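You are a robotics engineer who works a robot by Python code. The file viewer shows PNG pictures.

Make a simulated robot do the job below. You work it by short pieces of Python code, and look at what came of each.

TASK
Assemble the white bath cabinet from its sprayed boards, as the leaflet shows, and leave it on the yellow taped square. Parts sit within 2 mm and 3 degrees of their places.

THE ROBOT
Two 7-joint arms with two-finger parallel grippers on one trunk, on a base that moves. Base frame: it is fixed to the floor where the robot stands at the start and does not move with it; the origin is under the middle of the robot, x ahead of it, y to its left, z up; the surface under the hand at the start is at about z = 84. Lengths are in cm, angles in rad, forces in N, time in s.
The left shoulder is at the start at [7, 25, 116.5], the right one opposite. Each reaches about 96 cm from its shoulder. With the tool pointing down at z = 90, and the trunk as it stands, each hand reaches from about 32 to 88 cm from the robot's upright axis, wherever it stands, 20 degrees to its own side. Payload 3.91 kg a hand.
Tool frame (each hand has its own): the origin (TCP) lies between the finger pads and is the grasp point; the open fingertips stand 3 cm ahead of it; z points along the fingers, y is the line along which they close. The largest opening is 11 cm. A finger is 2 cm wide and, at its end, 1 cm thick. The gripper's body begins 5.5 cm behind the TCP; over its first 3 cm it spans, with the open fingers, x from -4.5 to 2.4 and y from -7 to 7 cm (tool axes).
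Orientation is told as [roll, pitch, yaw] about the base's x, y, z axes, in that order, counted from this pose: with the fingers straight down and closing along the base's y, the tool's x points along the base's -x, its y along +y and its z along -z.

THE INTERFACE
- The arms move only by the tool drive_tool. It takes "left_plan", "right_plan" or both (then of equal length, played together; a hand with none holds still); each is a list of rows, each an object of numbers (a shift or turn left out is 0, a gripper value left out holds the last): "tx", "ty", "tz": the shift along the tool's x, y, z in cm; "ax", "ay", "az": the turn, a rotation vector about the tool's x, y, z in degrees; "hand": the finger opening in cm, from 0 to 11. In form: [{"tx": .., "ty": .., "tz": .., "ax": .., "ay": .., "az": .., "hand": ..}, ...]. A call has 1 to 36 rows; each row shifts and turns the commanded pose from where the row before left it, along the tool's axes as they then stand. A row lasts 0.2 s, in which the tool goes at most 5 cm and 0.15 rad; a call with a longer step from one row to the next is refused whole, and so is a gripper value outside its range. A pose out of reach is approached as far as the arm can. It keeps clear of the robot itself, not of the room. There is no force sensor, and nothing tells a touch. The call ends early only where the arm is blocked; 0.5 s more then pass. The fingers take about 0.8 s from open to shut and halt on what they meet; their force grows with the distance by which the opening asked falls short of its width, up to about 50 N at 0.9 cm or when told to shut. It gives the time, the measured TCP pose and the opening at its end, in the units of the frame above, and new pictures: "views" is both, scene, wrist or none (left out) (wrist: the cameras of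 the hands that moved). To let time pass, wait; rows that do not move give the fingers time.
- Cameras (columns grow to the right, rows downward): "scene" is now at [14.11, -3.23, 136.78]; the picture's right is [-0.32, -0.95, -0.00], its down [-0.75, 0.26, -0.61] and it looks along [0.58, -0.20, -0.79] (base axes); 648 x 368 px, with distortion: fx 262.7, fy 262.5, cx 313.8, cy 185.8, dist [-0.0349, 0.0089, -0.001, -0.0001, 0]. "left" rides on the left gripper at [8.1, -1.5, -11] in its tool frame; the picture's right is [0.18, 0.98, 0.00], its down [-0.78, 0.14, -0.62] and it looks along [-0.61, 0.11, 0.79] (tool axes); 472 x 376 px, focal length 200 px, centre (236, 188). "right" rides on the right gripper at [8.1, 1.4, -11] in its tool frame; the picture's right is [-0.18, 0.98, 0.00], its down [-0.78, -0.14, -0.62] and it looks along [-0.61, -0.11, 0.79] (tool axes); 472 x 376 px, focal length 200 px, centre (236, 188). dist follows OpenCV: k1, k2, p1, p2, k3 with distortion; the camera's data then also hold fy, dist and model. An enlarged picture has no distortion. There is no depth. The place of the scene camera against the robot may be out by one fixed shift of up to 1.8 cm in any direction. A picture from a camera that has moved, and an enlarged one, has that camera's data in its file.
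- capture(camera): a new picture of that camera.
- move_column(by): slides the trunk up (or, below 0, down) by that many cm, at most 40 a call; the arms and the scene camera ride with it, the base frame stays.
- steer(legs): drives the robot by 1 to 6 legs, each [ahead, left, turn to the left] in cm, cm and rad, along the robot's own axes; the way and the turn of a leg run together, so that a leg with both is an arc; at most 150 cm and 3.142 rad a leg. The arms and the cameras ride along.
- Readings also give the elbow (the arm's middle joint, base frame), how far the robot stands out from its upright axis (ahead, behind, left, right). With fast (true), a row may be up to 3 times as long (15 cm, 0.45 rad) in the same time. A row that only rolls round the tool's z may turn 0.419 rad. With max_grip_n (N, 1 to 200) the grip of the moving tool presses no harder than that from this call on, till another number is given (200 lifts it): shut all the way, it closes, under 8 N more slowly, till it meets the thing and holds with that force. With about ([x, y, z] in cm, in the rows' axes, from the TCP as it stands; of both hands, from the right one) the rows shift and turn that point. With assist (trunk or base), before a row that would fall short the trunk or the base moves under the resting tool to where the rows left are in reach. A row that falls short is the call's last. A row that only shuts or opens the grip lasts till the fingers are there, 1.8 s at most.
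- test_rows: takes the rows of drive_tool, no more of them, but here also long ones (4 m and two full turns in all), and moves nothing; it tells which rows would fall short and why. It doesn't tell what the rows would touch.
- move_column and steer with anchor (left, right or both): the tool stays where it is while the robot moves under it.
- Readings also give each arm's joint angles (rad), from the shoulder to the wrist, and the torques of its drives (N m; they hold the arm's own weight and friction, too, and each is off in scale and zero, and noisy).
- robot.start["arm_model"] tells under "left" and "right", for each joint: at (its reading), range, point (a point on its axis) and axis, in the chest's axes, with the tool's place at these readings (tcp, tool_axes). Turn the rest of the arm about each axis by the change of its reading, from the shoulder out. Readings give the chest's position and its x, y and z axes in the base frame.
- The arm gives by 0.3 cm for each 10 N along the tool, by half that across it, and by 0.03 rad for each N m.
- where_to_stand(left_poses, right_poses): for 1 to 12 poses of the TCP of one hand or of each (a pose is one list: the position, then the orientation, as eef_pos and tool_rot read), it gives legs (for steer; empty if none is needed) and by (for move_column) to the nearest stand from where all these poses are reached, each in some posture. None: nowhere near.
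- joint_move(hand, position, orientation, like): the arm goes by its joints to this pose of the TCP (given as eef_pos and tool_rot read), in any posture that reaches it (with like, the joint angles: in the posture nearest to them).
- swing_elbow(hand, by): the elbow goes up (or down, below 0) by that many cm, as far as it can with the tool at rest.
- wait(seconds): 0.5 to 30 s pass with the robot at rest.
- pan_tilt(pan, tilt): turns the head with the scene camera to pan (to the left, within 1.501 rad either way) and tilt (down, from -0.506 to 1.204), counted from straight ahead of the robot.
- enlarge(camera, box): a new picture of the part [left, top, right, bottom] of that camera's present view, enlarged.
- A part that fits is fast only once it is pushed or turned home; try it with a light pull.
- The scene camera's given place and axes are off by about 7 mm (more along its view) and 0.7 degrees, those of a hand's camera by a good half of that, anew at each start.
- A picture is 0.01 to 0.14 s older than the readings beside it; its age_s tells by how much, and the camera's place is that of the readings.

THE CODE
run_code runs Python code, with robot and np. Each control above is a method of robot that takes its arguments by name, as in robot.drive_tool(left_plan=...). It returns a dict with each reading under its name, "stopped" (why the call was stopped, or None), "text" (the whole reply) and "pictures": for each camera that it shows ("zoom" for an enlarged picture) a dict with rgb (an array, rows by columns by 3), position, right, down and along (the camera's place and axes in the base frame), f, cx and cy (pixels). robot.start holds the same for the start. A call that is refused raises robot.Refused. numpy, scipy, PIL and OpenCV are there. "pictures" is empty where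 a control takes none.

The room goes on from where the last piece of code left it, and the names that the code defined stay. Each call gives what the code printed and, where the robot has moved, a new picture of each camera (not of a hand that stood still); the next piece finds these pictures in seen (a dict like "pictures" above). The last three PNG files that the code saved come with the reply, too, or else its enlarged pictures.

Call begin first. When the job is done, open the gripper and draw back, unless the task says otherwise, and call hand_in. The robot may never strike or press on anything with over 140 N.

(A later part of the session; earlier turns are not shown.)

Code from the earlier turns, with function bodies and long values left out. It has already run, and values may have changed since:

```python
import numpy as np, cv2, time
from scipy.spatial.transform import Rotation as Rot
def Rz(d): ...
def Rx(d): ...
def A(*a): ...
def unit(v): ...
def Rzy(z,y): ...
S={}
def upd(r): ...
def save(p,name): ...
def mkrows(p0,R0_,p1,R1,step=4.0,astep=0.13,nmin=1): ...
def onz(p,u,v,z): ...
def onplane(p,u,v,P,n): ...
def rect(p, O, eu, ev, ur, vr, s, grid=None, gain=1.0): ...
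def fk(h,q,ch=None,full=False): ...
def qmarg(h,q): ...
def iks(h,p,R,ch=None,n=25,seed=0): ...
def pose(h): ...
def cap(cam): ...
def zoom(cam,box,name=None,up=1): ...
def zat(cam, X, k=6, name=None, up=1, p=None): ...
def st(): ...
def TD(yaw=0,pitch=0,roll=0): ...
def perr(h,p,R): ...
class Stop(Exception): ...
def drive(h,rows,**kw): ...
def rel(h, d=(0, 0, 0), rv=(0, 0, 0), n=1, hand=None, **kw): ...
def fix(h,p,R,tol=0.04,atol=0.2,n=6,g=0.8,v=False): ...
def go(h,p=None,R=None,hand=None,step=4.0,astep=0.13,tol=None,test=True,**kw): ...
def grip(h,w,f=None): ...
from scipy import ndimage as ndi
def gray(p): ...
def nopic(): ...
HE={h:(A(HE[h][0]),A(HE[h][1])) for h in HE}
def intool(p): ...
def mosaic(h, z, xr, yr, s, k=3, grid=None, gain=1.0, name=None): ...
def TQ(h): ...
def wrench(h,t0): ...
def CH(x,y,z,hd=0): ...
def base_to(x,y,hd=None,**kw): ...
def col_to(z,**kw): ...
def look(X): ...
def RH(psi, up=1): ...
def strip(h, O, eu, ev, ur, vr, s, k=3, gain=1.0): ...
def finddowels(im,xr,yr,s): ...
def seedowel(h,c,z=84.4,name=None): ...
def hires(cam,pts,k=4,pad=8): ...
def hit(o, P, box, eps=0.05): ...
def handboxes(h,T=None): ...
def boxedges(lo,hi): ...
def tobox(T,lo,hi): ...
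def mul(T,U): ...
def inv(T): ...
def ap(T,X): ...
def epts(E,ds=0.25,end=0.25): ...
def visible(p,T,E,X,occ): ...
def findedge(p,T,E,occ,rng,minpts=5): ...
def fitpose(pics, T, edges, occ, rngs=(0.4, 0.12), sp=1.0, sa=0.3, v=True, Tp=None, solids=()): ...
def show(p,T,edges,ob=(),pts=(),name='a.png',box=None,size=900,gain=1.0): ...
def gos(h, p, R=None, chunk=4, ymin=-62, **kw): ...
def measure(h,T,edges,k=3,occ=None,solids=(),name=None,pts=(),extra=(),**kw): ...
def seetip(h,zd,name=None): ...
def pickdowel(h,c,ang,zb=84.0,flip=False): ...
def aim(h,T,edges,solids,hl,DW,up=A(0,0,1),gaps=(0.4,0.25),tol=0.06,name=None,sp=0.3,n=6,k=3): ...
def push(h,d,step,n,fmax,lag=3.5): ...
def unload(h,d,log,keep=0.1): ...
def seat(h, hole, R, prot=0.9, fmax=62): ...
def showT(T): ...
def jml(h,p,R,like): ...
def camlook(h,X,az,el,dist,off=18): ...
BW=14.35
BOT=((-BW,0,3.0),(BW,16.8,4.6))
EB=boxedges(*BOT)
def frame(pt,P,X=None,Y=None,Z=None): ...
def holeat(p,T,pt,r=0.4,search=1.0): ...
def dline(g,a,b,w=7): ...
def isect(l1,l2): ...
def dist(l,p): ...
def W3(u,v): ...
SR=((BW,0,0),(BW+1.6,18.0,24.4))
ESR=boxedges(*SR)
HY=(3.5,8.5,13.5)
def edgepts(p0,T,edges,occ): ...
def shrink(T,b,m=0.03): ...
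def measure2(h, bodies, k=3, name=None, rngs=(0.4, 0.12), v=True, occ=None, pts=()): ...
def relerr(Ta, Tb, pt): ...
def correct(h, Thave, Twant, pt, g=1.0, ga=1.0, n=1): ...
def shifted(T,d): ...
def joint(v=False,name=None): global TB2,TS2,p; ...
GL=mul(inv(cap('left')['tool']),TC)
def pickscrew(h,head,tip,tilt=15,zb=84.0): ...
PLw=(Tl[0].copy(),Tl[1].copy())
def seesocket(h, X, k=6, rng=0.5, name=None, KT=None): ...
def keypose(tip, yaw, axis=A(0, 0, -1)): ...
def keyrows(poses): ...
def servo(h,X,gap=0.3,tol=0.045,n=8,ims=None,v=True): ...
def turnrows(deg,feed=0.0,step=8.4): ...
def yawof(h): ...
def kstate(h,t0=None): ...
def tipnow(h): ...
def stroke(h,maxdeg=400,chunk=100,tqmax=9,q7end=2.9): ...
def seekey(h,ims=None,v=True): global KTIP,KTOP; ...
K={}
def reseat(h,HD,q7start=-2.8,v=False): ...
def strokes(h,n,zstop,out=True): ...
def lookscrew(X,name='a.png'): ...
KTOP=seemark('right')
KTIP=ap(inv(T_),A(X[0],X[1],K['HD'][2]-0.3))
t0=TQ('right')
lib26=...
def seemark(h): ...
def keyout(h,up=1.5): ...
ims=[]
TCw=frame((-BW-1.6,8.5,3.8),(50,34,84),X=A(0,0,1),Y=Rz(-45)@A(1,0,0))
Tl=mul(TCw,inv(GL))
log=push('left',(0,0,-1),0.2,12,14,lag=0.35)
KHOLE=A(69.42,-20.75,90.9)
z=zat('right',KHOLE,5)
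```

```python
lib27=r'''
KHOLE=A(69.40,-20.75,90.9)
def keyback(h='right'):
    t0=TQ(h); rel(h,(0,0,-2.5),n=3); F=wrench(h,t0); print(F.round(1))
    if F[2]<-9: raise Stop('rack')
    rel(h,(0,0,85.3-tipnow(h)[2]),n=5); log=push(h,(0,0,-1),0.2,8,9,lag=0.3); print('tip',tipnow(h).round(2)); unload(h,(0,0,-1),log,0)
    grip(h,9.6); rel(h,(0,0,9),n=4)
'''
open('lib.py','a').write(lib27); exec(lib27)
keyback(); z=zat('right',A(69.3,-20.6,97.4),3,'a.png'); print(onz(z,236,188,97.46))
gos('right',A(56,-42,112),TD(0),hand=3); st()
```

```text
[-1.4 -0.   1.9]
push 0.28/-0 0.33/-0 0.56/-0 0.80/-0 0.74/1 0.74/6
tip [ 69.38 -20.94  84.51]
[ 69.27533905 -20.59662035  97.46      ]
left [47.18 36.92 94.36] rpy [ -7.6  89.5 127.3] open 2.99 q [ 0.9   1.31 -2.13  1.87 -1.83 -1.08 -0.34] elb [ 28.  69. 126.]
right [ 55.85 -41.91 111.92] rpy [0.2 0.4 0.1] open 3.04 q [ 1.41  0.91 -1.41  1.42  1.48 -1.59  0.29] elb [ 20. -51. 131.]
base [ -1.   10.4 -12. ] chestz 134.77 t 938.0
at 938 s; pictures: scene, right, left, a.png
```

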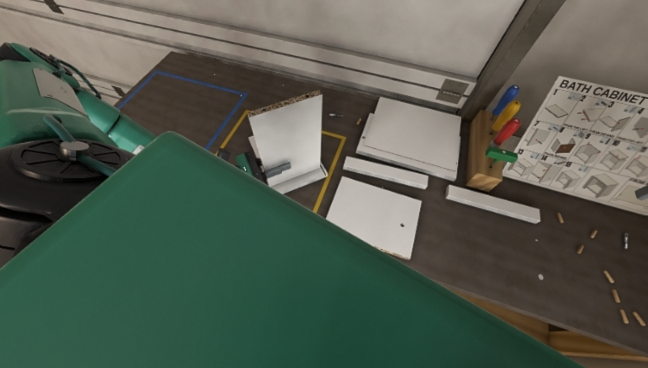

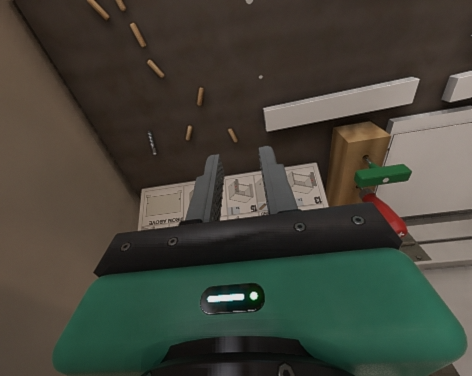

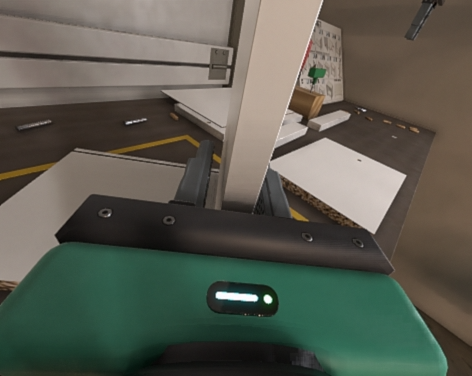

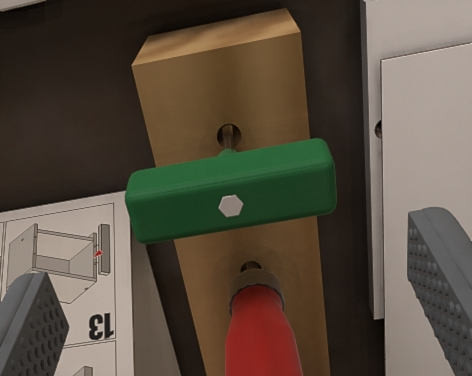

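```python
src=open('lib.py').read().replace("go(h,T+A(0,0,0.6),R,step=2); fix(h,T,R,tol=0.07,atol=0.5)\n    w=grip(h,0); pg,Rg=cap(h)['tool']","go(h,T+A(0,0,0.6),R,step=2); fix(h,T,R,tol=0.07,atol=0.5); rel(h,(0,0,-0.17))\n    w=grip(h,0); pg,Rg=cap(h)['tool']").replace("return seetip(h,pg[2]-zb-0.4)","return seetip(h,max(2.6,0.5*(pg[2]-zb-0.4)+0.5*2.62))")
open('lib.py','w').write(src); exec(src[src.index('def seetip'):src.index('QRD=')])
print(grip('left',0)); TC=mul(pose('left'),GL); showT(TC)
for y in (3.5,13.5):
  for psi in (35,):
    RI=RH(psi,-1); P=ap(TC,(BW,y,3.8))+A(0,0,1)-RI@A(3.1,0,2.6); print(P.round(1),[(q.round(2).tolist(),round(qmarg('right',q),2),fk('right',q,None,True)[2][3].round()) for q in iks('right',P,RI,n=10)[:3]])
DW=pickdowel('right',(41.03,-60.08),32.2); st(); nopic()
```

```text
1.57
o [41.33 37.32 99.99] X [ 0.005 -0.004  1.   ] Y [ 0.704 -0.71  -0.007] Z [ 0.71   0.705 -0.   ]
[ 44.4  36.  118.4] [([0.7, -0.23, -1.47, 1.77, 2.57, 1.01, -2.04], 0.17, array([ 27., -10., 106.]))]
[ 51.5  28.9 118.3] [([0.91, -0.05, -1.47, 1.8, 2.7, 0.93, -1.87], 0.17, array([ 33., -18., 111.]))]
dowel [ 41.09 -60.06] 31.8 3.18
grip 0.58 z 87.08
tip x 2.90 y 0.07 skew -2.3 width 0.72
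left [47.16 36.81 94.35] rpy [179.3  89.2 -45.7] open 1.58 q [ 0.88  1.28 -2.13  1.84 -1.83 -1.12 -0.33] elb [ 28.  68. 126.]
right [ 42.28 -59.52  93.01] rpy [ 0.1  0.5 31.6] open 0.58 q [ 1.05  1.16 -1.44  1.27  1.47 -1.18 -0.65] elb [  8. -54. 126.]
base [ -1.   10.4 -12. ] chestz 135.3 t 951.3
at 952 s; pictures: scene, right, left, n.png
```

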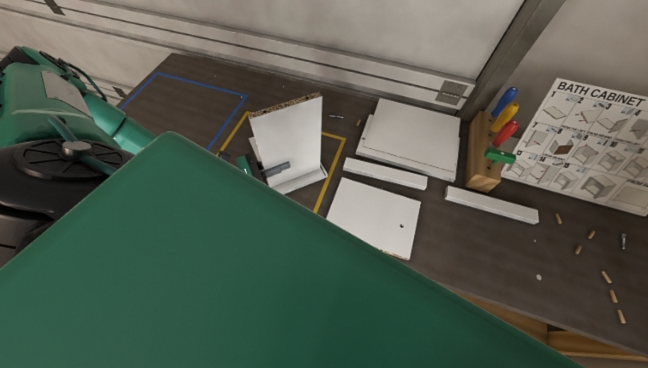

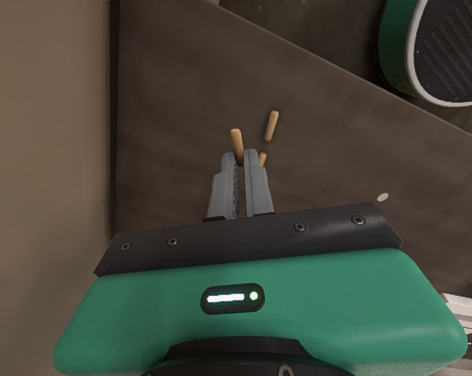

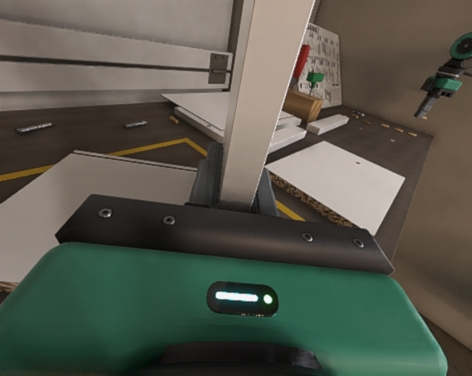

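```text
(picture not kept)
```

```python
lib28=r'''
def seetip(h,zd,name=None):
    z=intool(zoom(h,[200,105,280,170])); s=100; im=rect(z,A(0,0,zd),A(0,1,0),A(-1,0,0),(-1,1),(-4,-1),s)
    if name: save(im,name)
    f=cv2.GaussianBlur(im.astype(np.float32),(0,0),1.0); sc=(f[...,0]-f[...,2])/(f.sum(2)+30); th=(np.median(sc[200:260,85:125])+np.median(sc[:200,[5,10,190,195]]))/2
    L,n=ndi.label(ndi.binary_opening(sc>th,iterations=2)); m=L==L[230,105]; r,c=np.nonzero(m)
    ys=[(4-i/s,(np.nonzero(m[i])[0][[0,-1]].mean())/s-1,m[i].sum()/s) for i in range(r.min()+50,260,10)]; ys=np.array(ys); k=np.polyfit(ys[:,0],ys[:,1],1); x=4-r.min()/s-0.11
    print('tip x %.2f y %.2f skew %.1f width %.2f'%(x,np.polyval(k,x),np.degrees(k[0]),np.median(ys[:,2])))
    return A(x,np.polyval(k,x),zd)
'''
open('lib.py','a').write(lib28); exec(lib28)
DW=seetip('right',DW[2],'b.png')
gos('right',A(48,-40,112),TD(10)); gos('right',A(46,-25,122),TD(10))
grip('left',4.5); p0=pose('left')
base_to(-6,32,0,anchor='left'); print(perr('left',*p0)); fix('left',*p0,tol=0.08); print(grip('left',0)); st()
TC=mul(pose('left'),GL); hl=(BW,13.5,3.8); hole=ap(TC,hl); RI=RH(35,-1); look(hole)
gos('right',hole+A(0,0,4)-RI@DW-RI[:,2]*6,RI); go('right',hole+A(0,0,1.0)-RI@DW,RI,step=2,tol=0.15); st()
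TC2=aim('right',TC,EB,[BOT],hl,DW)
z=zat('scene',ap(TC2,hl),8,'a.png',1)
```

```text
tip x 2.91 y 0.09 skew 0.6 width 0.81
(array([0.03772891, 0.01328645, 0.05      ]), array([0.21010815, 0.08207699, 0.40108625]))
1.6
left [46.97 36.97 94.23] rpy [  6.3  89.8 141.1] open 1.6 q [ 0.95  0.68 -1.94  1.76 -1.39 -0.81 -0.73] elb [ 27.  80. 116.]
right [ 47.49   6.67 122.11] rpy [ 0.2  0.1 22.3] open 0.58 q [ 1.5   0.9  -1.31  1.95  1.61 -1.78  0.66] elb [ 27. -24. 134.]
base [-6.1 31.4 -0. ] chestz 134.87 t 966.7
left [47.18 36.99 94.3 ] rpy [177.   89.6 -48.2] open 1.6 q [ 0.94  0.68 -1.94  1.76 -1.41 -0.82 -0.72] elb [ 27.  80. 116.]
right [ 51.29  28.91 118.  ] rpy [-118.   -89.9  152.9] open 0.58 q [ 0.79  0.67 -1.2   2.16 -0.38 -0.73  1.3 ] elb [ 25. -17. 113.]
base [-6.1 31.4 -0. ] chestz 134.96 t 974.3
fit shift [ 0.02 -0.14  0.03] turn [ 0.02 -0.27 -0.17] +Y-Z:26/0.004 +X-Z:64/0.007
aim [ 0.06 -0.1  -0.51]
aim [ 0.09  0.   -0.1 ]
aim [-0.07 -0.04 -0.01]
aim [-0.07  0.05  0.08]
aim [-0.   -0.01  0.06]
at 977 s; pictures: scene, right, b.png, a.png
```

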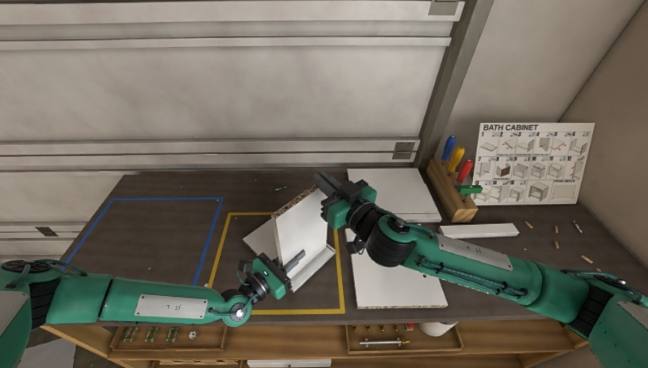

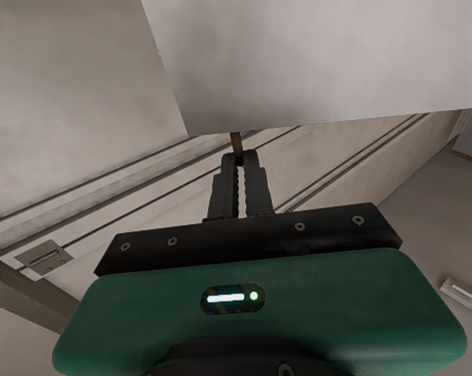

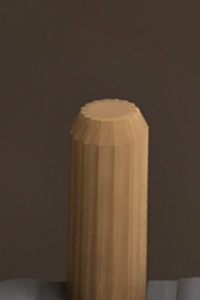

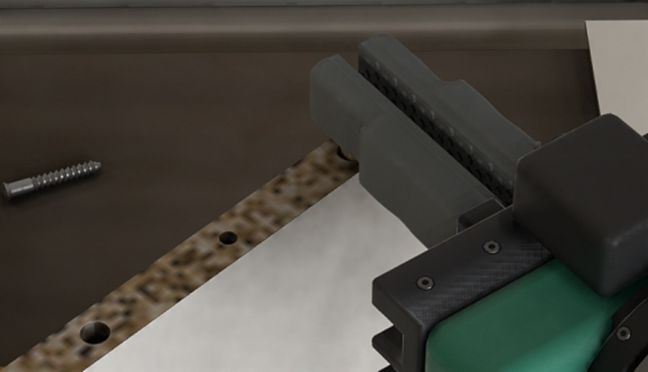

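```python
lib29=r'''
def start(h,hole,DW,d,fmax=20):
    d=unit(d); log=push(h,d,0.25,14,fmax); dep=(ap(cap(h)['tool'],DW)-hole)@d; unload(h,d,log); print('depth %.2f'%dep); return dep
'''
open('lib.py','a').write(lib29); exec(lib29)
dep=start('right',ap(TC2,hl),DW,(0,0,-1))
if dep>0.6: seat('right',ap(TC2,hl),RI)
z=zat('scene',ap(TC2,hl),8,'a.png',1); st()
```

```text
push 0.13/2 0.15/10 0.17/18 0.19/23
depth -0.03
left [47.16 37.09 94.32] rpy [-177.8   89.6  -43.1] open 1.6 q [ 0.95  0.68 -1.94  1.76 -1.41 -0.82 -0.72] elb [ 27.  80. 116.]
right [ 51.35  28.92 117.21] rpy [ 142.8  -89.8 -107.9] open 0.58 q [ 0.76  0.67 -1.19  2.15 -0.41 -0.71  1.31] elb [ 24. -17. 112.]
base [-6.1 31.4 -0. ] chestz 134.89 t 979.9
at 980 s; pictures: scene, right, left, a.png
```

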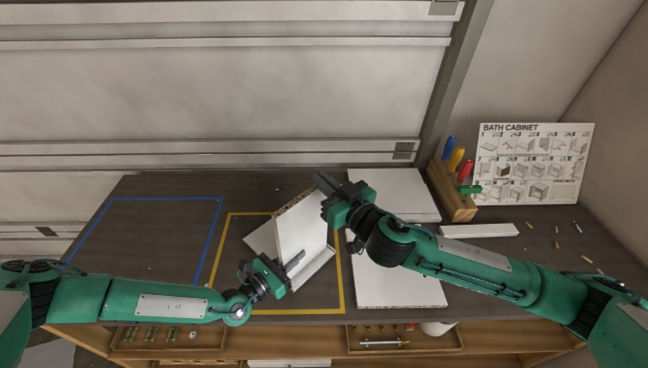

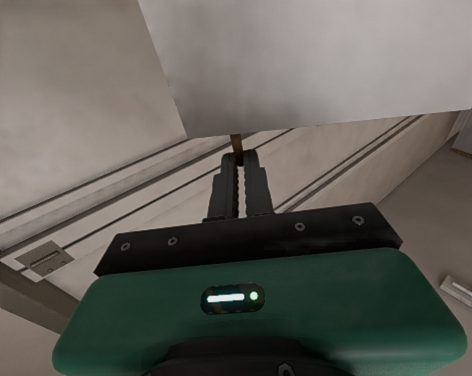

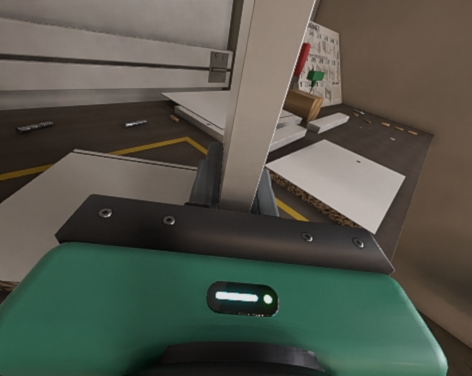

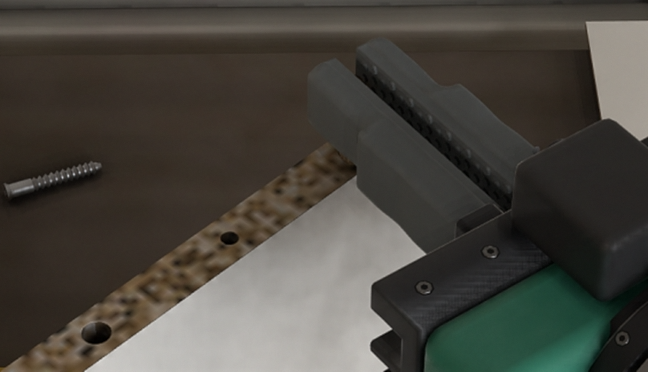

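```python
print('stuck at',ap(inv(TC2),ap(cap('right')['tool'],DW)).round(2)); Tst=cap('right')['tool']
rel('right',(0,0,1.0)); DW=seetip('right',DW[2]); Ts=[]
for y,b in ((9.5,0),(8,1.5),(9.5,3)):
    go('right',ap(TC2,(BW+1.0,y,3.8))-RI@DW-RI[:,2]*b,RI); T_,p,ob=measure('right',TC2,EB,solids=[BOT],sp=0.3,sa=0.3); Ts.append(T_); print(ap(T_,hl).round(2),ap(inv(T_),ap(Tst,DW)).round(2))
nopic()
```

```text
stuck at [14.37 13.34  3.9 ]
tip x 2.83 y 0.04 skew -0.1 width 0.78
fit shift [0.41 0.08 0.  ] turn [-0.29  0.21 -0.04] -Y-Z:16/0.004 +Y-Z:27/0.002 +X-Z:64/0.005
[ 53.83  30.4  114.18] [14.45 13.16  3.54]
fit shift [0.3  0.17 0.15] turn [-0.21  0.08 -0.04] -Y-Z:18/0.003 +Y-Z:31/0.002 +X-Z:61/0.007
[ 53.71  30.49 114.33] [14.3  13.31  3.56]
fit shift [0.37 0.01 0.08] turn [-0.15  0.03 -0.1 ] -Y-Z:18/0.004 +Y-Z:31/0.001 +X-Z:65/0.005
[ 53.78  30.32 114.26] [14.37 13.14  3.63]
at 983 s; pictures: scene, right, left, n.png
```

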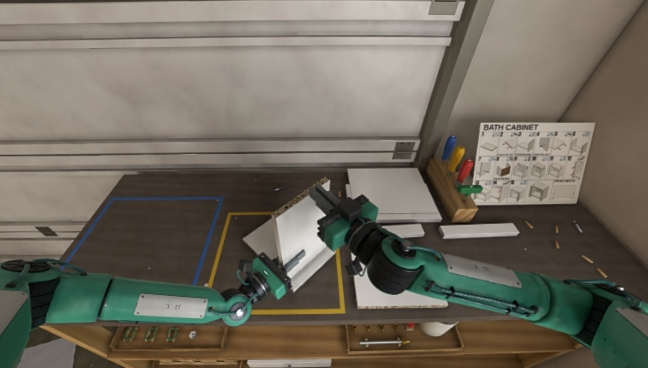

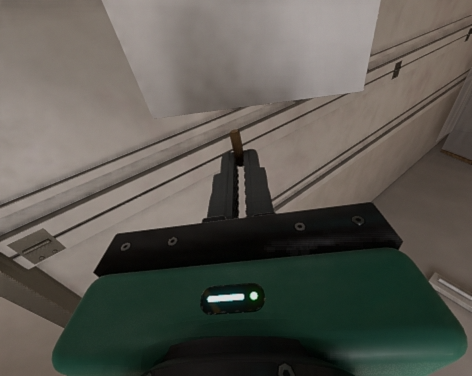

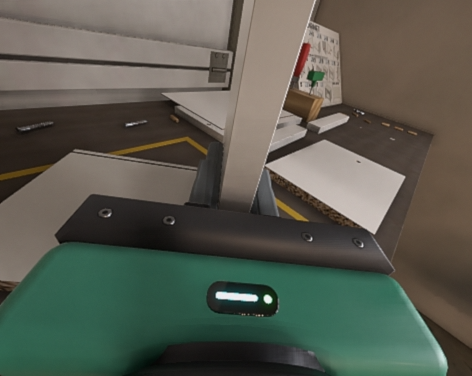

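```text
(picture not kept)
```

```python
lib30=r'''
def avgT(Ts,pt):
    R=Rot.from_matrix([T[1] for T in Ts]).mean().as_matrix(); return (np.mean([ap(T,pt) for T in Ts],0)-R@A(pt),R)
def aim(h,T0,edges,solids,hl,DW,up=A(0,0,1),gaps=(0.4,0.25),tol=0.06,name=None,sp=0.06,n=6,k=3):
    for i in range(n):
        T,p,ob=measure(h,T0,edges,solids=solids,sp=sp,sa=0.15,rngs=(0.3,0.1),v=(i==0),k=k,name=name if i==0 else None,pts=[hl])
        gap=gaps[min(i,len(gaps)-1)]; d=ap(T,hl)+up*gap-ap(p['tool'],DW); lat=d-up*(d@up)
        print('aim',d.round(2),end=' ')
        if i>=len(gaps)-1 and np.linalg.norm(lat)<tol and abs(d@up)<0.2: break
        if i<n-1: rel(h,d*(1 if i<2 else 0.7))
    return T
'''
open('lib.py','a').write(lib30); exec(lib30)
TCm=avgT(Ts,hl); go('right',ap(TCm,hl)+A(0,0,1.0)-RI@DW,RI,step=2,tol=0.15)
TC2=aim('right',TCm,EB,[BOT],hl,DW)
dep=start('right',ap(TC2,hl),DW,(0,0,-1))
if dep>0.6: seat('right',ap(TC2,hl),RI)
z=zat('scene',ap(TC2,hl),8,'a.png',1)
```

```text
fit shift [-0.   -0.02  0.02] turn [0.13 0.04 0.01] +Y-Z:26/0.004 +X-Z:65/0.007
aim [ 0.07 -0.05 -0.45] aim [ 0.05  0.02 -0.15] push 0.20/0 0.53/0 0.67/2 0.77/6 0.88/9 1.12/12 1.10/16 1.26/20 1.38/24
depth 0.90
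push 0.43/0 0.33/7 0.34/15 0.42/22 0.53/27 0.78/30 0.84/35 0.97/39 1.17/43 1.39/47 1.50/51 1.53/55 1.54/63
stands out 0.90
at 1006 s; pictures: scene, right, left, a.png
```

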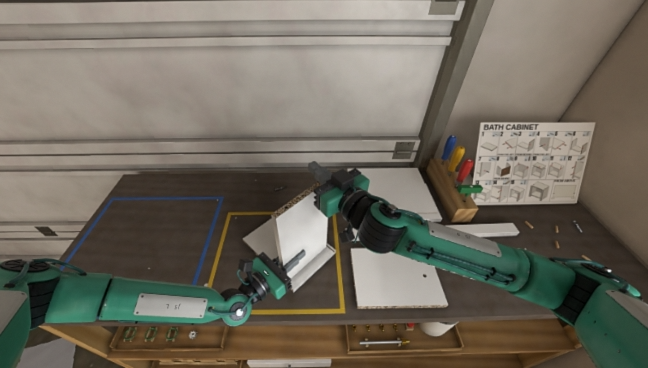

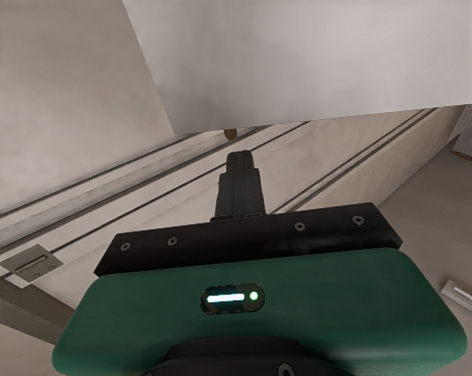

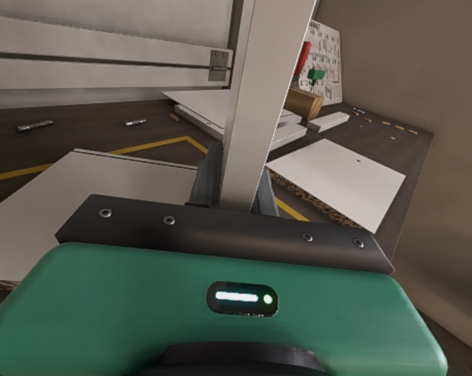

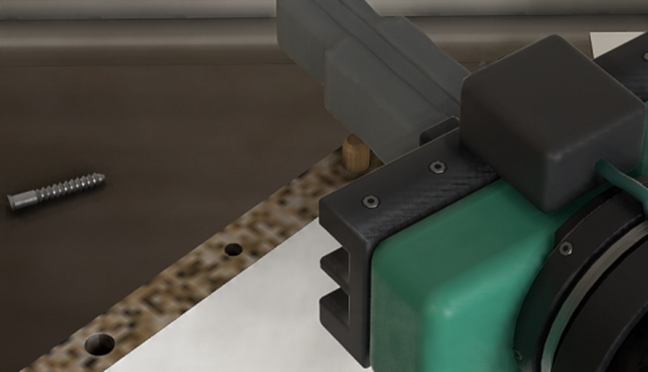

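```python
go('right',pose('right')[0]-RI[:,2]*8+A(0,0,3),RI); gos('right',A(48,6,122),TD(20))
grip('left',4.5); p0=pose('left'); base_to(-1,11,-12,anchor='left')
gos('right',A(46,-50,104),TD(10)); DW=pickdowel('right',(40.38,-56.75),10.6)
gos('right',A(48,-40,112),TD(10)); gos('right',A(46,-25,122),TD(10))
base_to(-6,34,0,anchor='left'); fix('left',*p0,tol=0.08); print(grip('left',0)); st()
hl=(BW,3.5,3.8); RI=RH(38,-1)
gos('right',ap(TCm,(BW+4,8,3.8))-RI@DW-RI[:,2]*6,RI); Ts=[]
for y,b in ((9,2.5),(7.5,1),(6,0)):
    go('right',ap(TCm,(BW+2.0,y,3.8))-RI@DW-RI[:,2]*b,RI); T_,p,ob=measure('right',TCm,EB,solids=[BOT],sp=0.3,sa=0.3); Ts.append(T_); print(ap(T_,hl).round(2))
TCm=avgT(Ts,hl); go('right',ap(TCm,hl)+A(0,0,1.2)-RI@DW,RI,step=2,tol=0.15)
TC2=aim('right',TCm,EB,[BOT],hl,DW)
dep=start('right',ap(TC2,hl),DW,(0,0,-1))
if dep>0.6: seat('right',ap(TC2,hl),RI)
z=zat('scene',ap(TC2,(BW,8,3.8)),5,'a.png',1)
```

```text
dowel [ 40.41 -56.72] 10.5 3.22
grip 0.6 z 87.1
tip x 3.10 y -0.06 skew -4.6 width 0.82
1.59
left [47.09 36.91 94.35] rpy [-21.8  89.8 113. ] open 1.59 q [ 0.94  0.63 -1.94  1.75 -1.33 -0.82 -0.8 ] elb [ 28.  81. 115.]
right [ 47.86   8.49 121.97] rpy [-0.1 -0.3 22.3] open 0.6 q [ 1.5   0.92 -1.31  1.95  1.6  -1.77  0.64] elb [ 27. -21. 133.]
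base [-6.  34.2 -0. ] chestz 134.92 t 1045.6
fit shift [-0.07  0.02  0.03] turn [0.01 0.03 0.01] -Y-Z:12/0.002 +Y-Z:25/0.001 +X-Z:57/0.009
[ 46.68  37.55 114.28]
fit shift [-0.04 -0.    0.07] turn [-0.03  0.02  0.  ] -Y-Z:13/0.001 +Y-Z:26/0.001 +X-Z:56/0.008
[ 46.72  37.53 114.32]
fit shift [-0.03 -0.01  0.07] turn [-0.01 -0.01  0.01] -Y-Z:14/0.003 +Y-Z:26/0.001 +X-Z:59/0.008
[ 46.73  37.52 114.32]
fit shift [ 0.01 -0.03 -0.02] turn [ 0.06  0.04 -0.01] -Y-Z:19/0.005 +Y-Z:20/0.003 +X-Z:64/0.006
aim [ 0.05 -0.06 -0.75] aim [ 0.    0.05 -0.08] push 0.32/-0 0.35/5 0.38/10 0.59/19 0.61/23
depth 0.10
at 1058 s; pictures: scene, right, a.png
```

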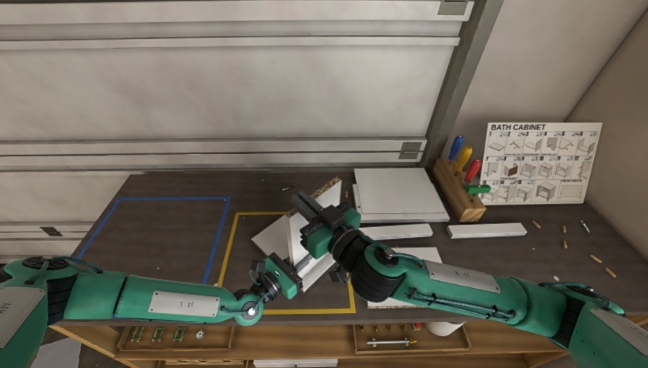

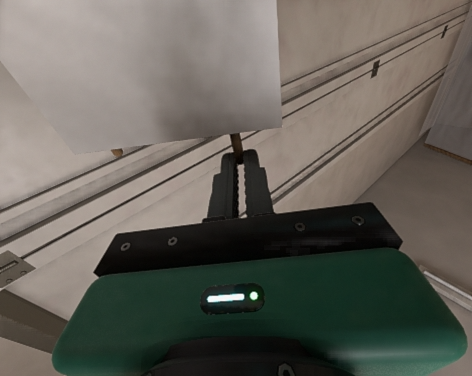

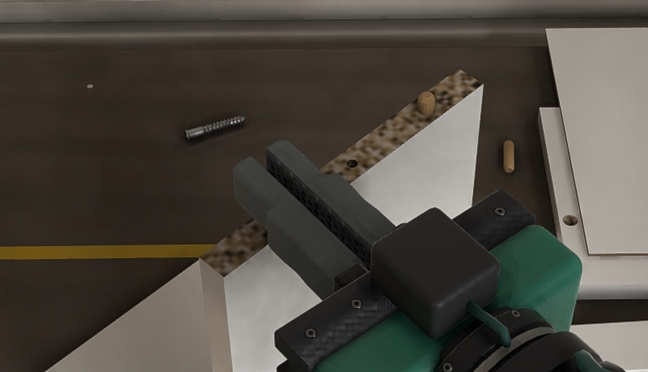

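```python
rel('right',(0,0,1.5),n=2); print(S['right_opening']); DW=seetip('right',DW[2],'b.png')
z=zoom('right',[205,110,275,175],'a.png')
```

```text
0.6
tip x 3.07 y 0.03 skew -0.6 width 0.77
at 1059 s; pictures: scene, right, b.png, a.png
```

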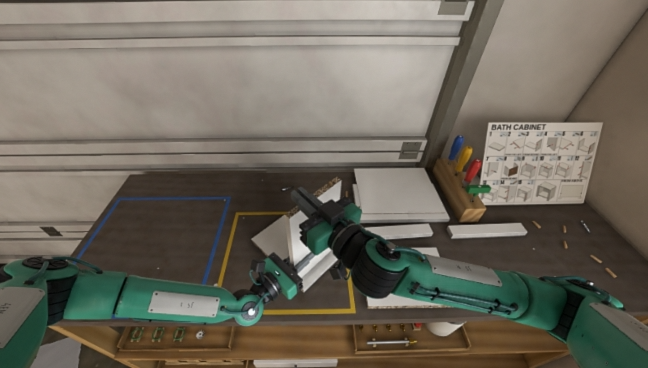

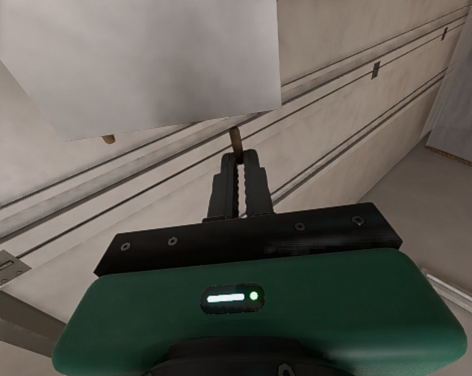

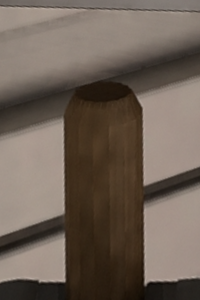

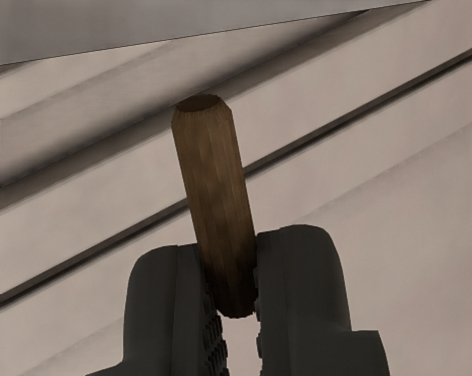

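```python
TC2=aim('right',TCm,EB,[BOT],hl,DW,tol=0.05)
dep=start('right',ap(TC2,hl),DW,(0,0,-1),fmax=16)
if dep>0.45:
    seat('right',ap(TC2,hl),RI)
    go('right',ap(TC2,(BW,8.5,3.8))+A(0,0,7.5)-RI[:,2]*6,RI,hand=4)
    TC2,p,ob=measure('right',TCm,EB,solids=[BOT],sp=0.2,sa=0.3,rngs=(0.3,0.1),k=4,extra=[ap(TC2,(BW+1,y,3.8)) for y in (3.5,13.5)])
    save(rect(p,ap(TC2,(BW,0,3.8)),TC2[1][:,1],-TC2[1][:,0],(-1,18),(-2,1),45,grid=1,gain=1.3),'a.png')
else: nopic()
```

```text
fit shift [-0.02 -0.12 -0.06] turn [ 0.02  0.03 -0.03] -Y-Z:19/0.004 +Y-Z:18/0.002 +X-Z:64/0.006
aim [-0.03 -0.17 -0.75] aim [ 0.03  0.02 -0.12] push 0.37/1 0.49/0 0.61/4 0.83/8 0.96/10 1.06/13 1.15/17
depth 0.77
push 0.05/7 -0.04/14 0.21/18 0.34/22 0.45/27 0.70/31 0.73/35 0.98/40 1.09/43 1.17/48 1.47/51 1.49/58 1.38/67
stands out 0.97
fit shift [ 0.01 -0.02 -0.08] turn [0.09 0.08 0.  ] +Y-Z:16/0.001 +X-Z:67/0.002
at 1079 s; pictures: scene, right, left, a.png
```

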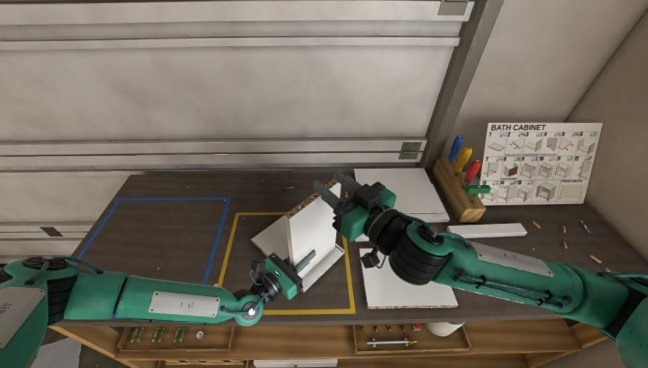

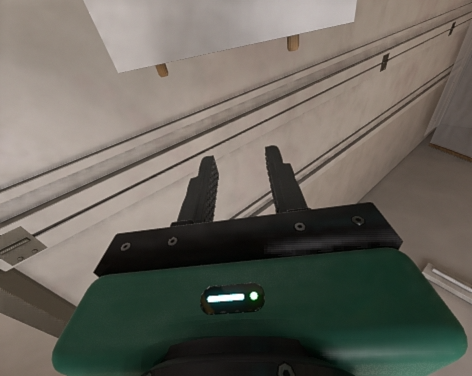

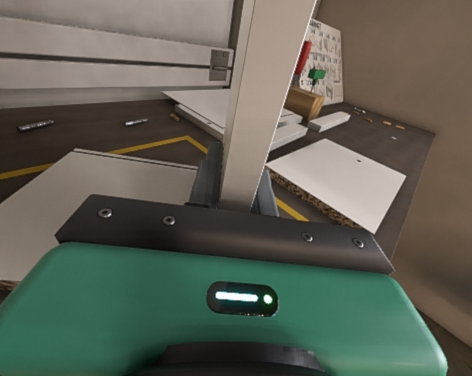

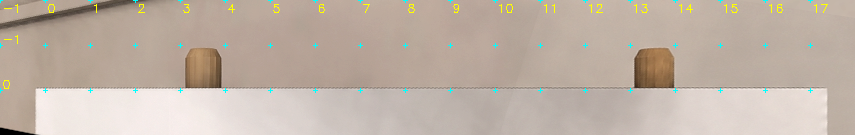

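```python
TL=TCm
grip('left',5); rel('left',-pose('left')[1][:,2]*11,n=4); go('left',A(34,52,112),RH(-30,1))
go('right',pose('right')[0]-RI[:,2]*4+A(0,0,2),RI); gos('right',A(47,8,112),TD(0),hand=11); st()
TR=frame((BW+1.6,8.5,3.8),(44.7,-0.8,85.6),X=A(0,0,1),Y=A(1,0,0))
E=[e for e in ESR if '+X' in e[4]]
(TR,),p=measure2('right',[(TR,E,[SR],0.6,1.5)],rngs=(0.7,0.15)); showT(TR); print(ap(TR,[(BW+1.6,y,z) for y in(0,18) for z in(0,24.4)]).round(2))
im=mosaic('right',85.6,(32,68),(-10,24),18,grid=2,name='a.png',k=2)
```

```text
left [ 34.2   51.81 111.99] rpy [-14.4  89.8 135.5] open 4.98 q [ 0.98  1.2  -1.96  2.51 -1.14 -1.02 -1.2 ] elb [ 14.  96. 125.]
right [ 47.21   7.84 111.9 ] rpy [ 0.5 -0.2  0.1] open 11.01 q [ 1.24  0.94 -1.26  1.98  1.41 -1.67  0.99] elb [ 25. -22. 127.]
base [-6.  34.2 -0. ] chestz 134.89 t 1087.5
fit shift [ 0.34 -0.22  0.04] turn [-0.22 -0.16 -0.72] +X-Z:72/0.001 +X+Z:68/0.003 +X-Y:72/0.001 +X+Y:97/0.003
o [36.44 -4.76 69.7 ] X [-0.003  0.004  1.   ] Y [ 1.    -0.013  0.003] Z [ 0.013  1.    -0.004]
[[36.4  -4.69 85.65]
 [36.71 19.7  85.56]
 [54.4  -4.92 85.7 ]
 [54.71 19.48 85.61]]
at 1087 s; pictures: scene, right, left, a.png
```

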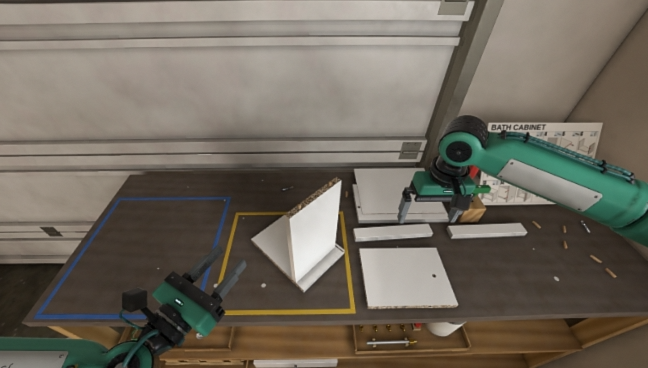

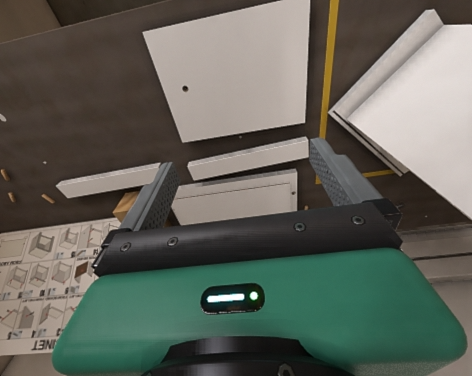

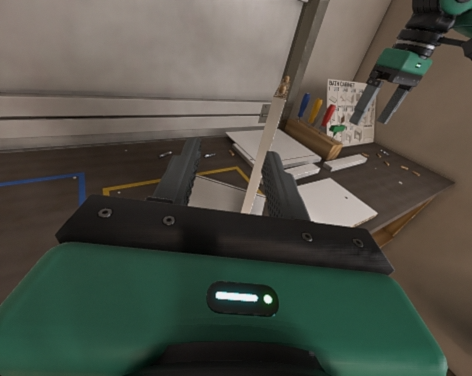

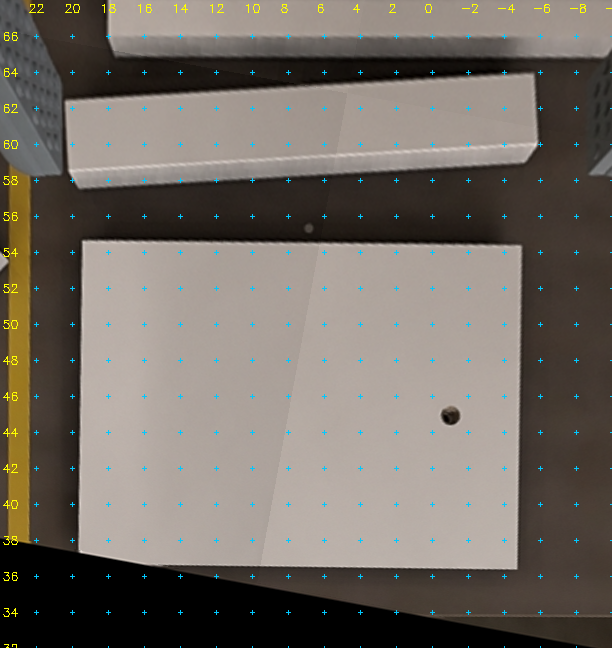

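```python
go('right',A(56.6,7.4,93),TD(0)); go('right',A(56.6,7.4,87.5),TD(0),step=1.5,tol=0.12); t0=TQ('right')
go('right',A(51,7.4,87.6),TD(0),step=0.8); go('right',A(46.85,7.4,87.6),TD(0),step=0.8); print(wrench('right',t0).round(1))
go('right',A(48,7.4,87.8),TD(0)); go('right',A(48,7.4,98),TD(0)); gos('right',A(40,5,111),TD(0))
TR=frame((BW+1.6,8.5,3.8),(36.3,-1,85.6),X=A(0,0,1),Y=A(1,0,0))
(TR,),p=measure2('right',[(TR,E,[SR],0.6,1.5)],rngs=(0.7,0.15)); print(ap(TR,[(BW+1.6,y,z) for y in(0,18) for z in(0,24.4)]).round(2))
gos('right',A(58,0,122),TD(0))
go('left',A(30,56,112),RH(-10,1))
base_to(-19,12,0); col_to(124); st(); look(A(38,12,88)); nopic()
```

```text
[-4.8 -1.6 -2.2]
fit shift [ 0.01 -0.04  0.06] turn [-0.3  -0.01  0.08] +X-Z:72/0.001 +X+Z:58/0.003 +X-Y:23/0.001 +X+Y:97/0.002
[[27.83 -4.86 85.72]
 [27.79 19.54 85.59]
 [45.83 -4.83 85.72]
 [45.79 19.57 85.59]]
left hand would fall short: row 1, 2, 3 (row 1: joint 4 at its end (1 is at the shoulder); short by 1.3 cm and 0.07 rad; the last pose is in reach with the trunk moved by 5.0 cm; with assist the robot looks for a place from which the rows are in reach)
Traceback (most recent call last):
  File "code101", line 7, in <module>
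    go('left',A(30,56,112),RH(-10,1))
    ~~^^^^^^^^^^^^^^^^^^^^^^^^^^^^^^^
Stop: reach
at 1100 s; pictures: scene, right, left, 2190_zoom.png, 2191_zoom.png, 2192_zoom.png
```

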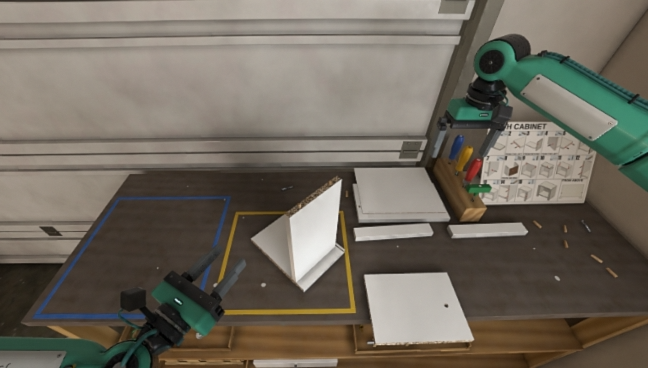

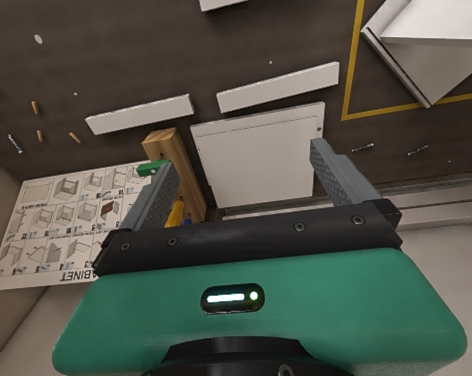

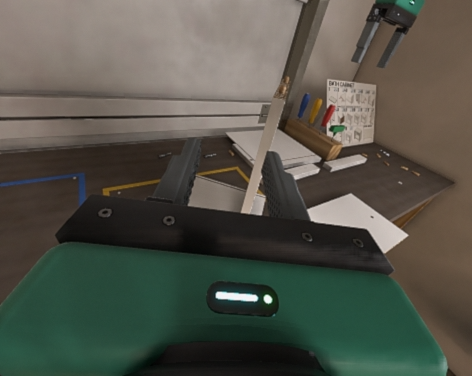

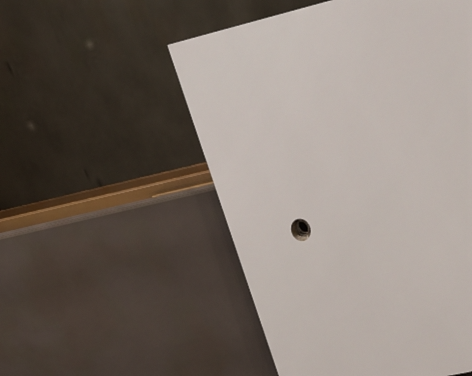

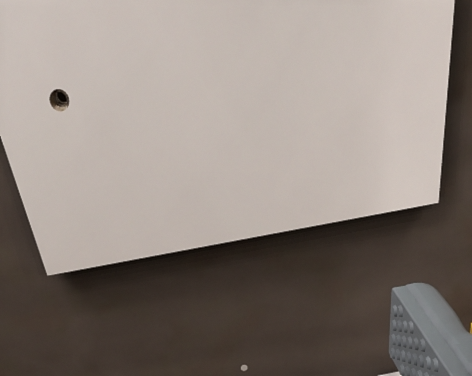

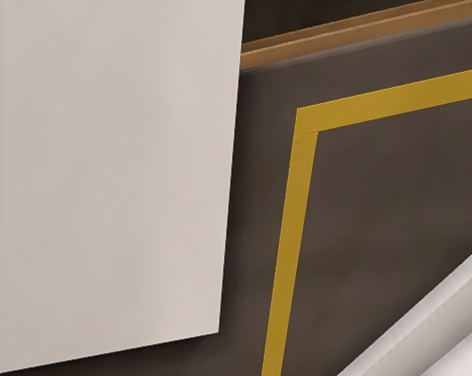

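```python
nopic(); base_to(-25,14,0); col_to(126); st()
RG=Rzy((1,0,0),(0,0,1))
go('left',A(23,14,98),Rz(-5)@Rx(-45)@RH(0,1),hand=7); go('left',A(22.5,2.6,85),RG); st(); look(A(38,12,88))
```

```text
left [ 15.18  30.93 103.47] rpy [-37.1  89.8 112.8] open 4.98 q [ 0.99  1.21 -1.96  2.52 -1.13 -1.01 -1.2 ] elb [ -5.  75. 116.]
right [ 39.48 -21.09 113.47] rpy [0.1 0.  0.1] open 11.01 q [ 1.45  0.87 -1.22  1.55  1.49 -1.83  0.65] elb [  9. -41. 124.]
base [-24.3  13.1   0.1] chestz 125.97 t 1103.9
left [22.58  2.26 85.07] rpy [ 90.2   0.2 -89.8] open 6.99 q [ 0.45  0.07 -1.55  1.53 -1.13 -1.51  0.08] elb [-0. 39. 90.]
right [ 39.42 -21.22 113.25] rpy [0.2 0.  0.1] open 11.01 q [ 1.45  0.87 -1.22  1.55  1.48 -1.82  0.65] elb [  9. -41. 123.]
base [-24.3  13.1   0.1] chestz 125.9 t 1107.7
at 1109 s; pictures: scene, right, left, n.png
```

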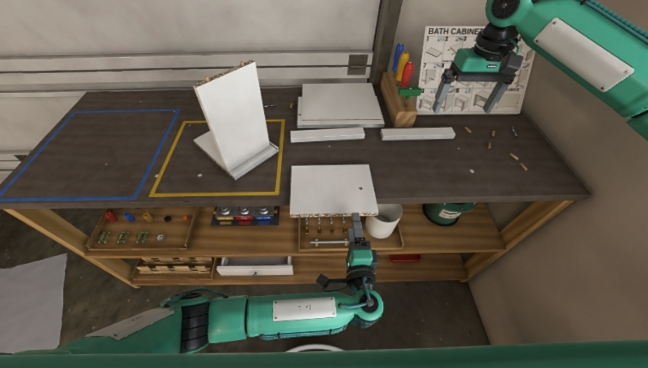

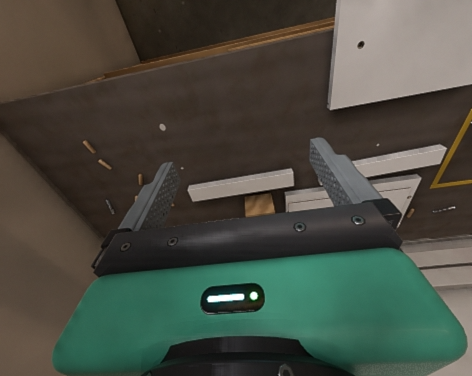

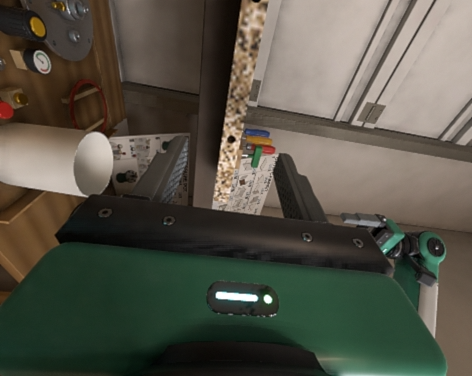

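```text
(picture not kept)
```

```python
TR=frame((BW+1.6,0,0),(27.83,-4.86,85.6),X=A(0,0,1),Y=Rz(0.08)@A(1,0,0))
go('left',A(20,9,86),RG); im=strip('left',ap(TR,(BW+0.8,0,0)),TR[1][:,2],-TR[1][:,0],(-1,20),(-1.5,1.5),50,gain=1.2); save(im,'a.png')
Tg=A(30.3,2.65,84.8); go('left',A(22.5,2.65,84.8),RG); go('left',Tg-A(0.6,0,0),RG,step=2.5); print(fix('left',Tg,RG,tol=0.08))
print(grip('left',0)); GS=mul(inv(cap('left')['tool']),TR); showT(GS)
go('left',Tg+A(0,0,4),RG,step=1.5); go('left',A(28,8,112),RG,step=3)
gos('right',A(44,-24,118),TD(0)); col_to(138); st()
base_to(-8,30,0); st()
Tl=mul(shifted(TL,(6,0,0)),inv(GS)); print(Tl[0],robot.test_rows(left_plan=mkrows(*pose('left'),*Tl))['text'])
```

```text
(array([-0.08362338, -0.00300479, -0.18      ]), array([ 0.11464033,  0.16018273, -0.03477862]))
1.6
o [ -7.46 -15.06  -2.56] X [0.005 1.    0.002] Y [-0.005 -0.002  1.   ] Z [ 1.    -0.005  0.005]
left [ 27.84   7.9  123.84] rpy [ 90.1   0.3 -89.7] open 1.61 q [ 0.74  0.13 -1.28  2.09 -0.76 -1.64 -0.47] elb [ 10.  42. 108.]
right [ 44.19 -24.03 129.67] rpy [0.2 0.1 0.1] open 11.01 q [ 1.59  0.8  -1.28  1.31  1.5  -1.86  0.5 ] elb [ 12. -39. 139.]
base [-24.4  13.1   0.1] chestz 137.4 t 1122.4
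left [ 44.46  25.35 123.8 ] rpy [ 90.2   0.3 -89.5] open 1.61 q [ 0.74  0.13 -1.28  2.09 -0.76 -1.65 -0.47] elb [ 26.  59. 108.]
right [ 60.91  -6.7  129.79] rpy [0.3 0.  0.4] open 11.01 q [ 1.59  0.8  -1.28  1.31  1.5  -1.86  0.5 ] elb [ 28. -22. 138.]
base [-7.9 30.   0.3] chestz 137.39 t 1124.8
[ 48.56002878  40.76374573 121.06808821] every row is in reach
at 1125 s; pictures: scene, right, left, a.png
```

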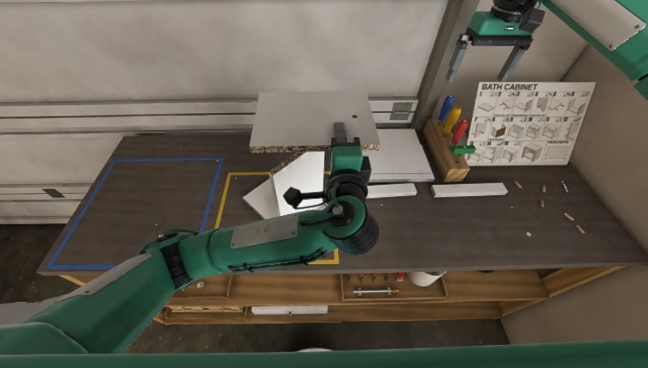

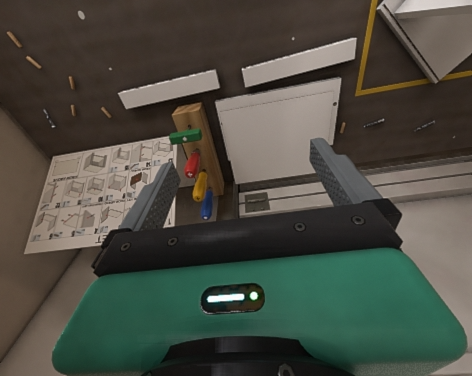

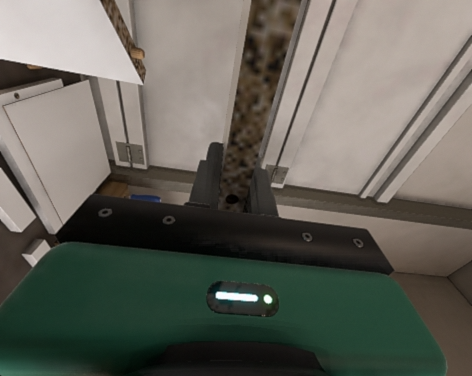

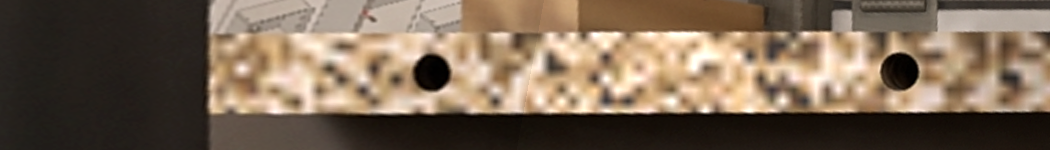

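```python
nopic(); go('left',Tl[0]+A(0,0,2.5),Tl[1],step=3,astep=0.1); Tl=mul(shifted(TL,(3,0,0)),inv(GS)); go('left',*Tl,step=2,tol=0.1)
pt=(BW,8.5,3.8); J=ap(TL,pt); RO=RH(48,-1)
cam=J-RO[:,2]*23-A(0,0,4.5); P=cam-RO@HE['right'][0]; print(P)
gos('right',A(48,6,124),TD(30,-30)); gos('right',P-RO[:,2]*3,RO); go('right',P,RO); st(); look(J)
EBt=[e for e in EB if '-X' not in e[4]]
(TL2,TR2),p=measure2('right',[(TL,EBt,[BOT],0.15,0.3),(mul(pose('left'),GS),ESR,[SR],0.3,0.6)],name='a.png',pts=[ap(mul(pose('left'),GS),(BW,y,3.8)) for y in HY]); print(relerr(TL2,TR2,pt))
for y in HY:
    uv=holeat(p,TR2,(BW,y,3.8))
    if uv is not None: print(y,ap(inv(TR2),onplane(p,*uv,ap(TR2,(BW,0,0)),TR2[1][:,0])).round(3))
```

```text
[ 43.39267736  24.39370673 118.30642252]
left [ 48.59  40.83 118.05] rpy [  90.1    0.3 -135.1] open 1.61 q [ 0.65  0.9  -1.06  2.13 -0.42 -0.28 -0.18] elb [ 15.  86. 117.]
right [ 43.44  24.54 118.21] rpy [-10.1 -89.8  58.2] open 11.01 q [ 0.52  0.82 -0.98  2.24 -0.2  -0.36  1.06] elb [ 15. -23. 113.]
base [-7.9 30.   0.3] chestz 137.7 t 1138.4
fit shift [ 0.07  0.03 -0.03] turn [ 0.12  0.02 -0.05] -Y-Z:19/0.002 +Y-Z:31/0.003 +X-Z:67/0.005
fit shift [0.26 0.6  0.19] turn [ 0.3  -0.3   0.07] -Y-Z:6/0.007 -X-Z:71/0.020 +X-Z:71/0.023 -X-Y:23/0.005 -X+Y:42/0.010
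(array([ 3.188, -0.282,  0.59 ]), array([ 0.2 ,  0.32, -0.13]))
3.5 [14.35   3.594  4.013]
8.5 [14.35   8.747  4.021]
13.5 [14.35  13.905  4.03 ]
at 1139 s; pictures: scene, right, left, n.png, a.png
```

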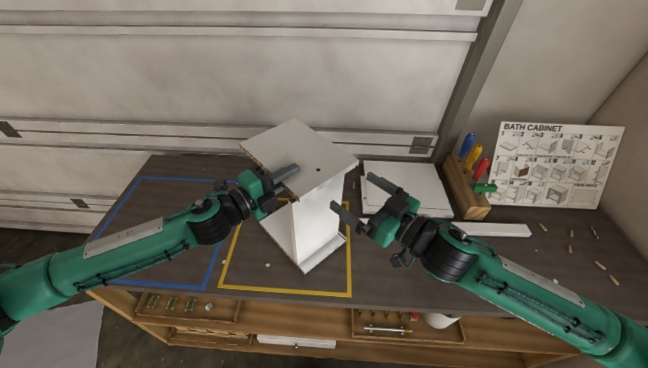

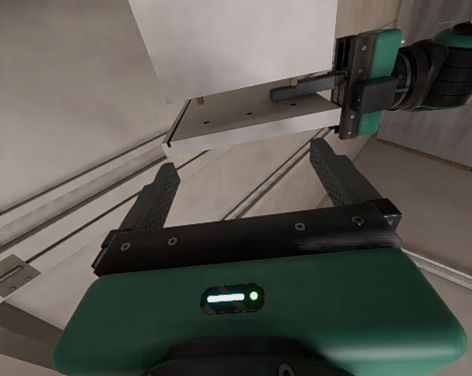

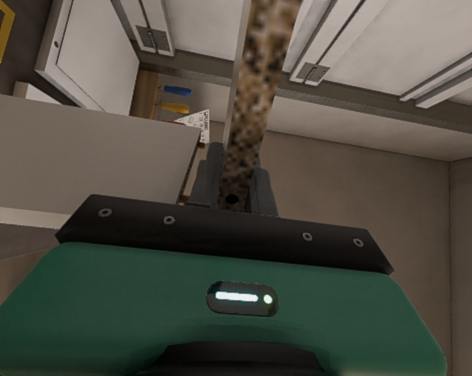

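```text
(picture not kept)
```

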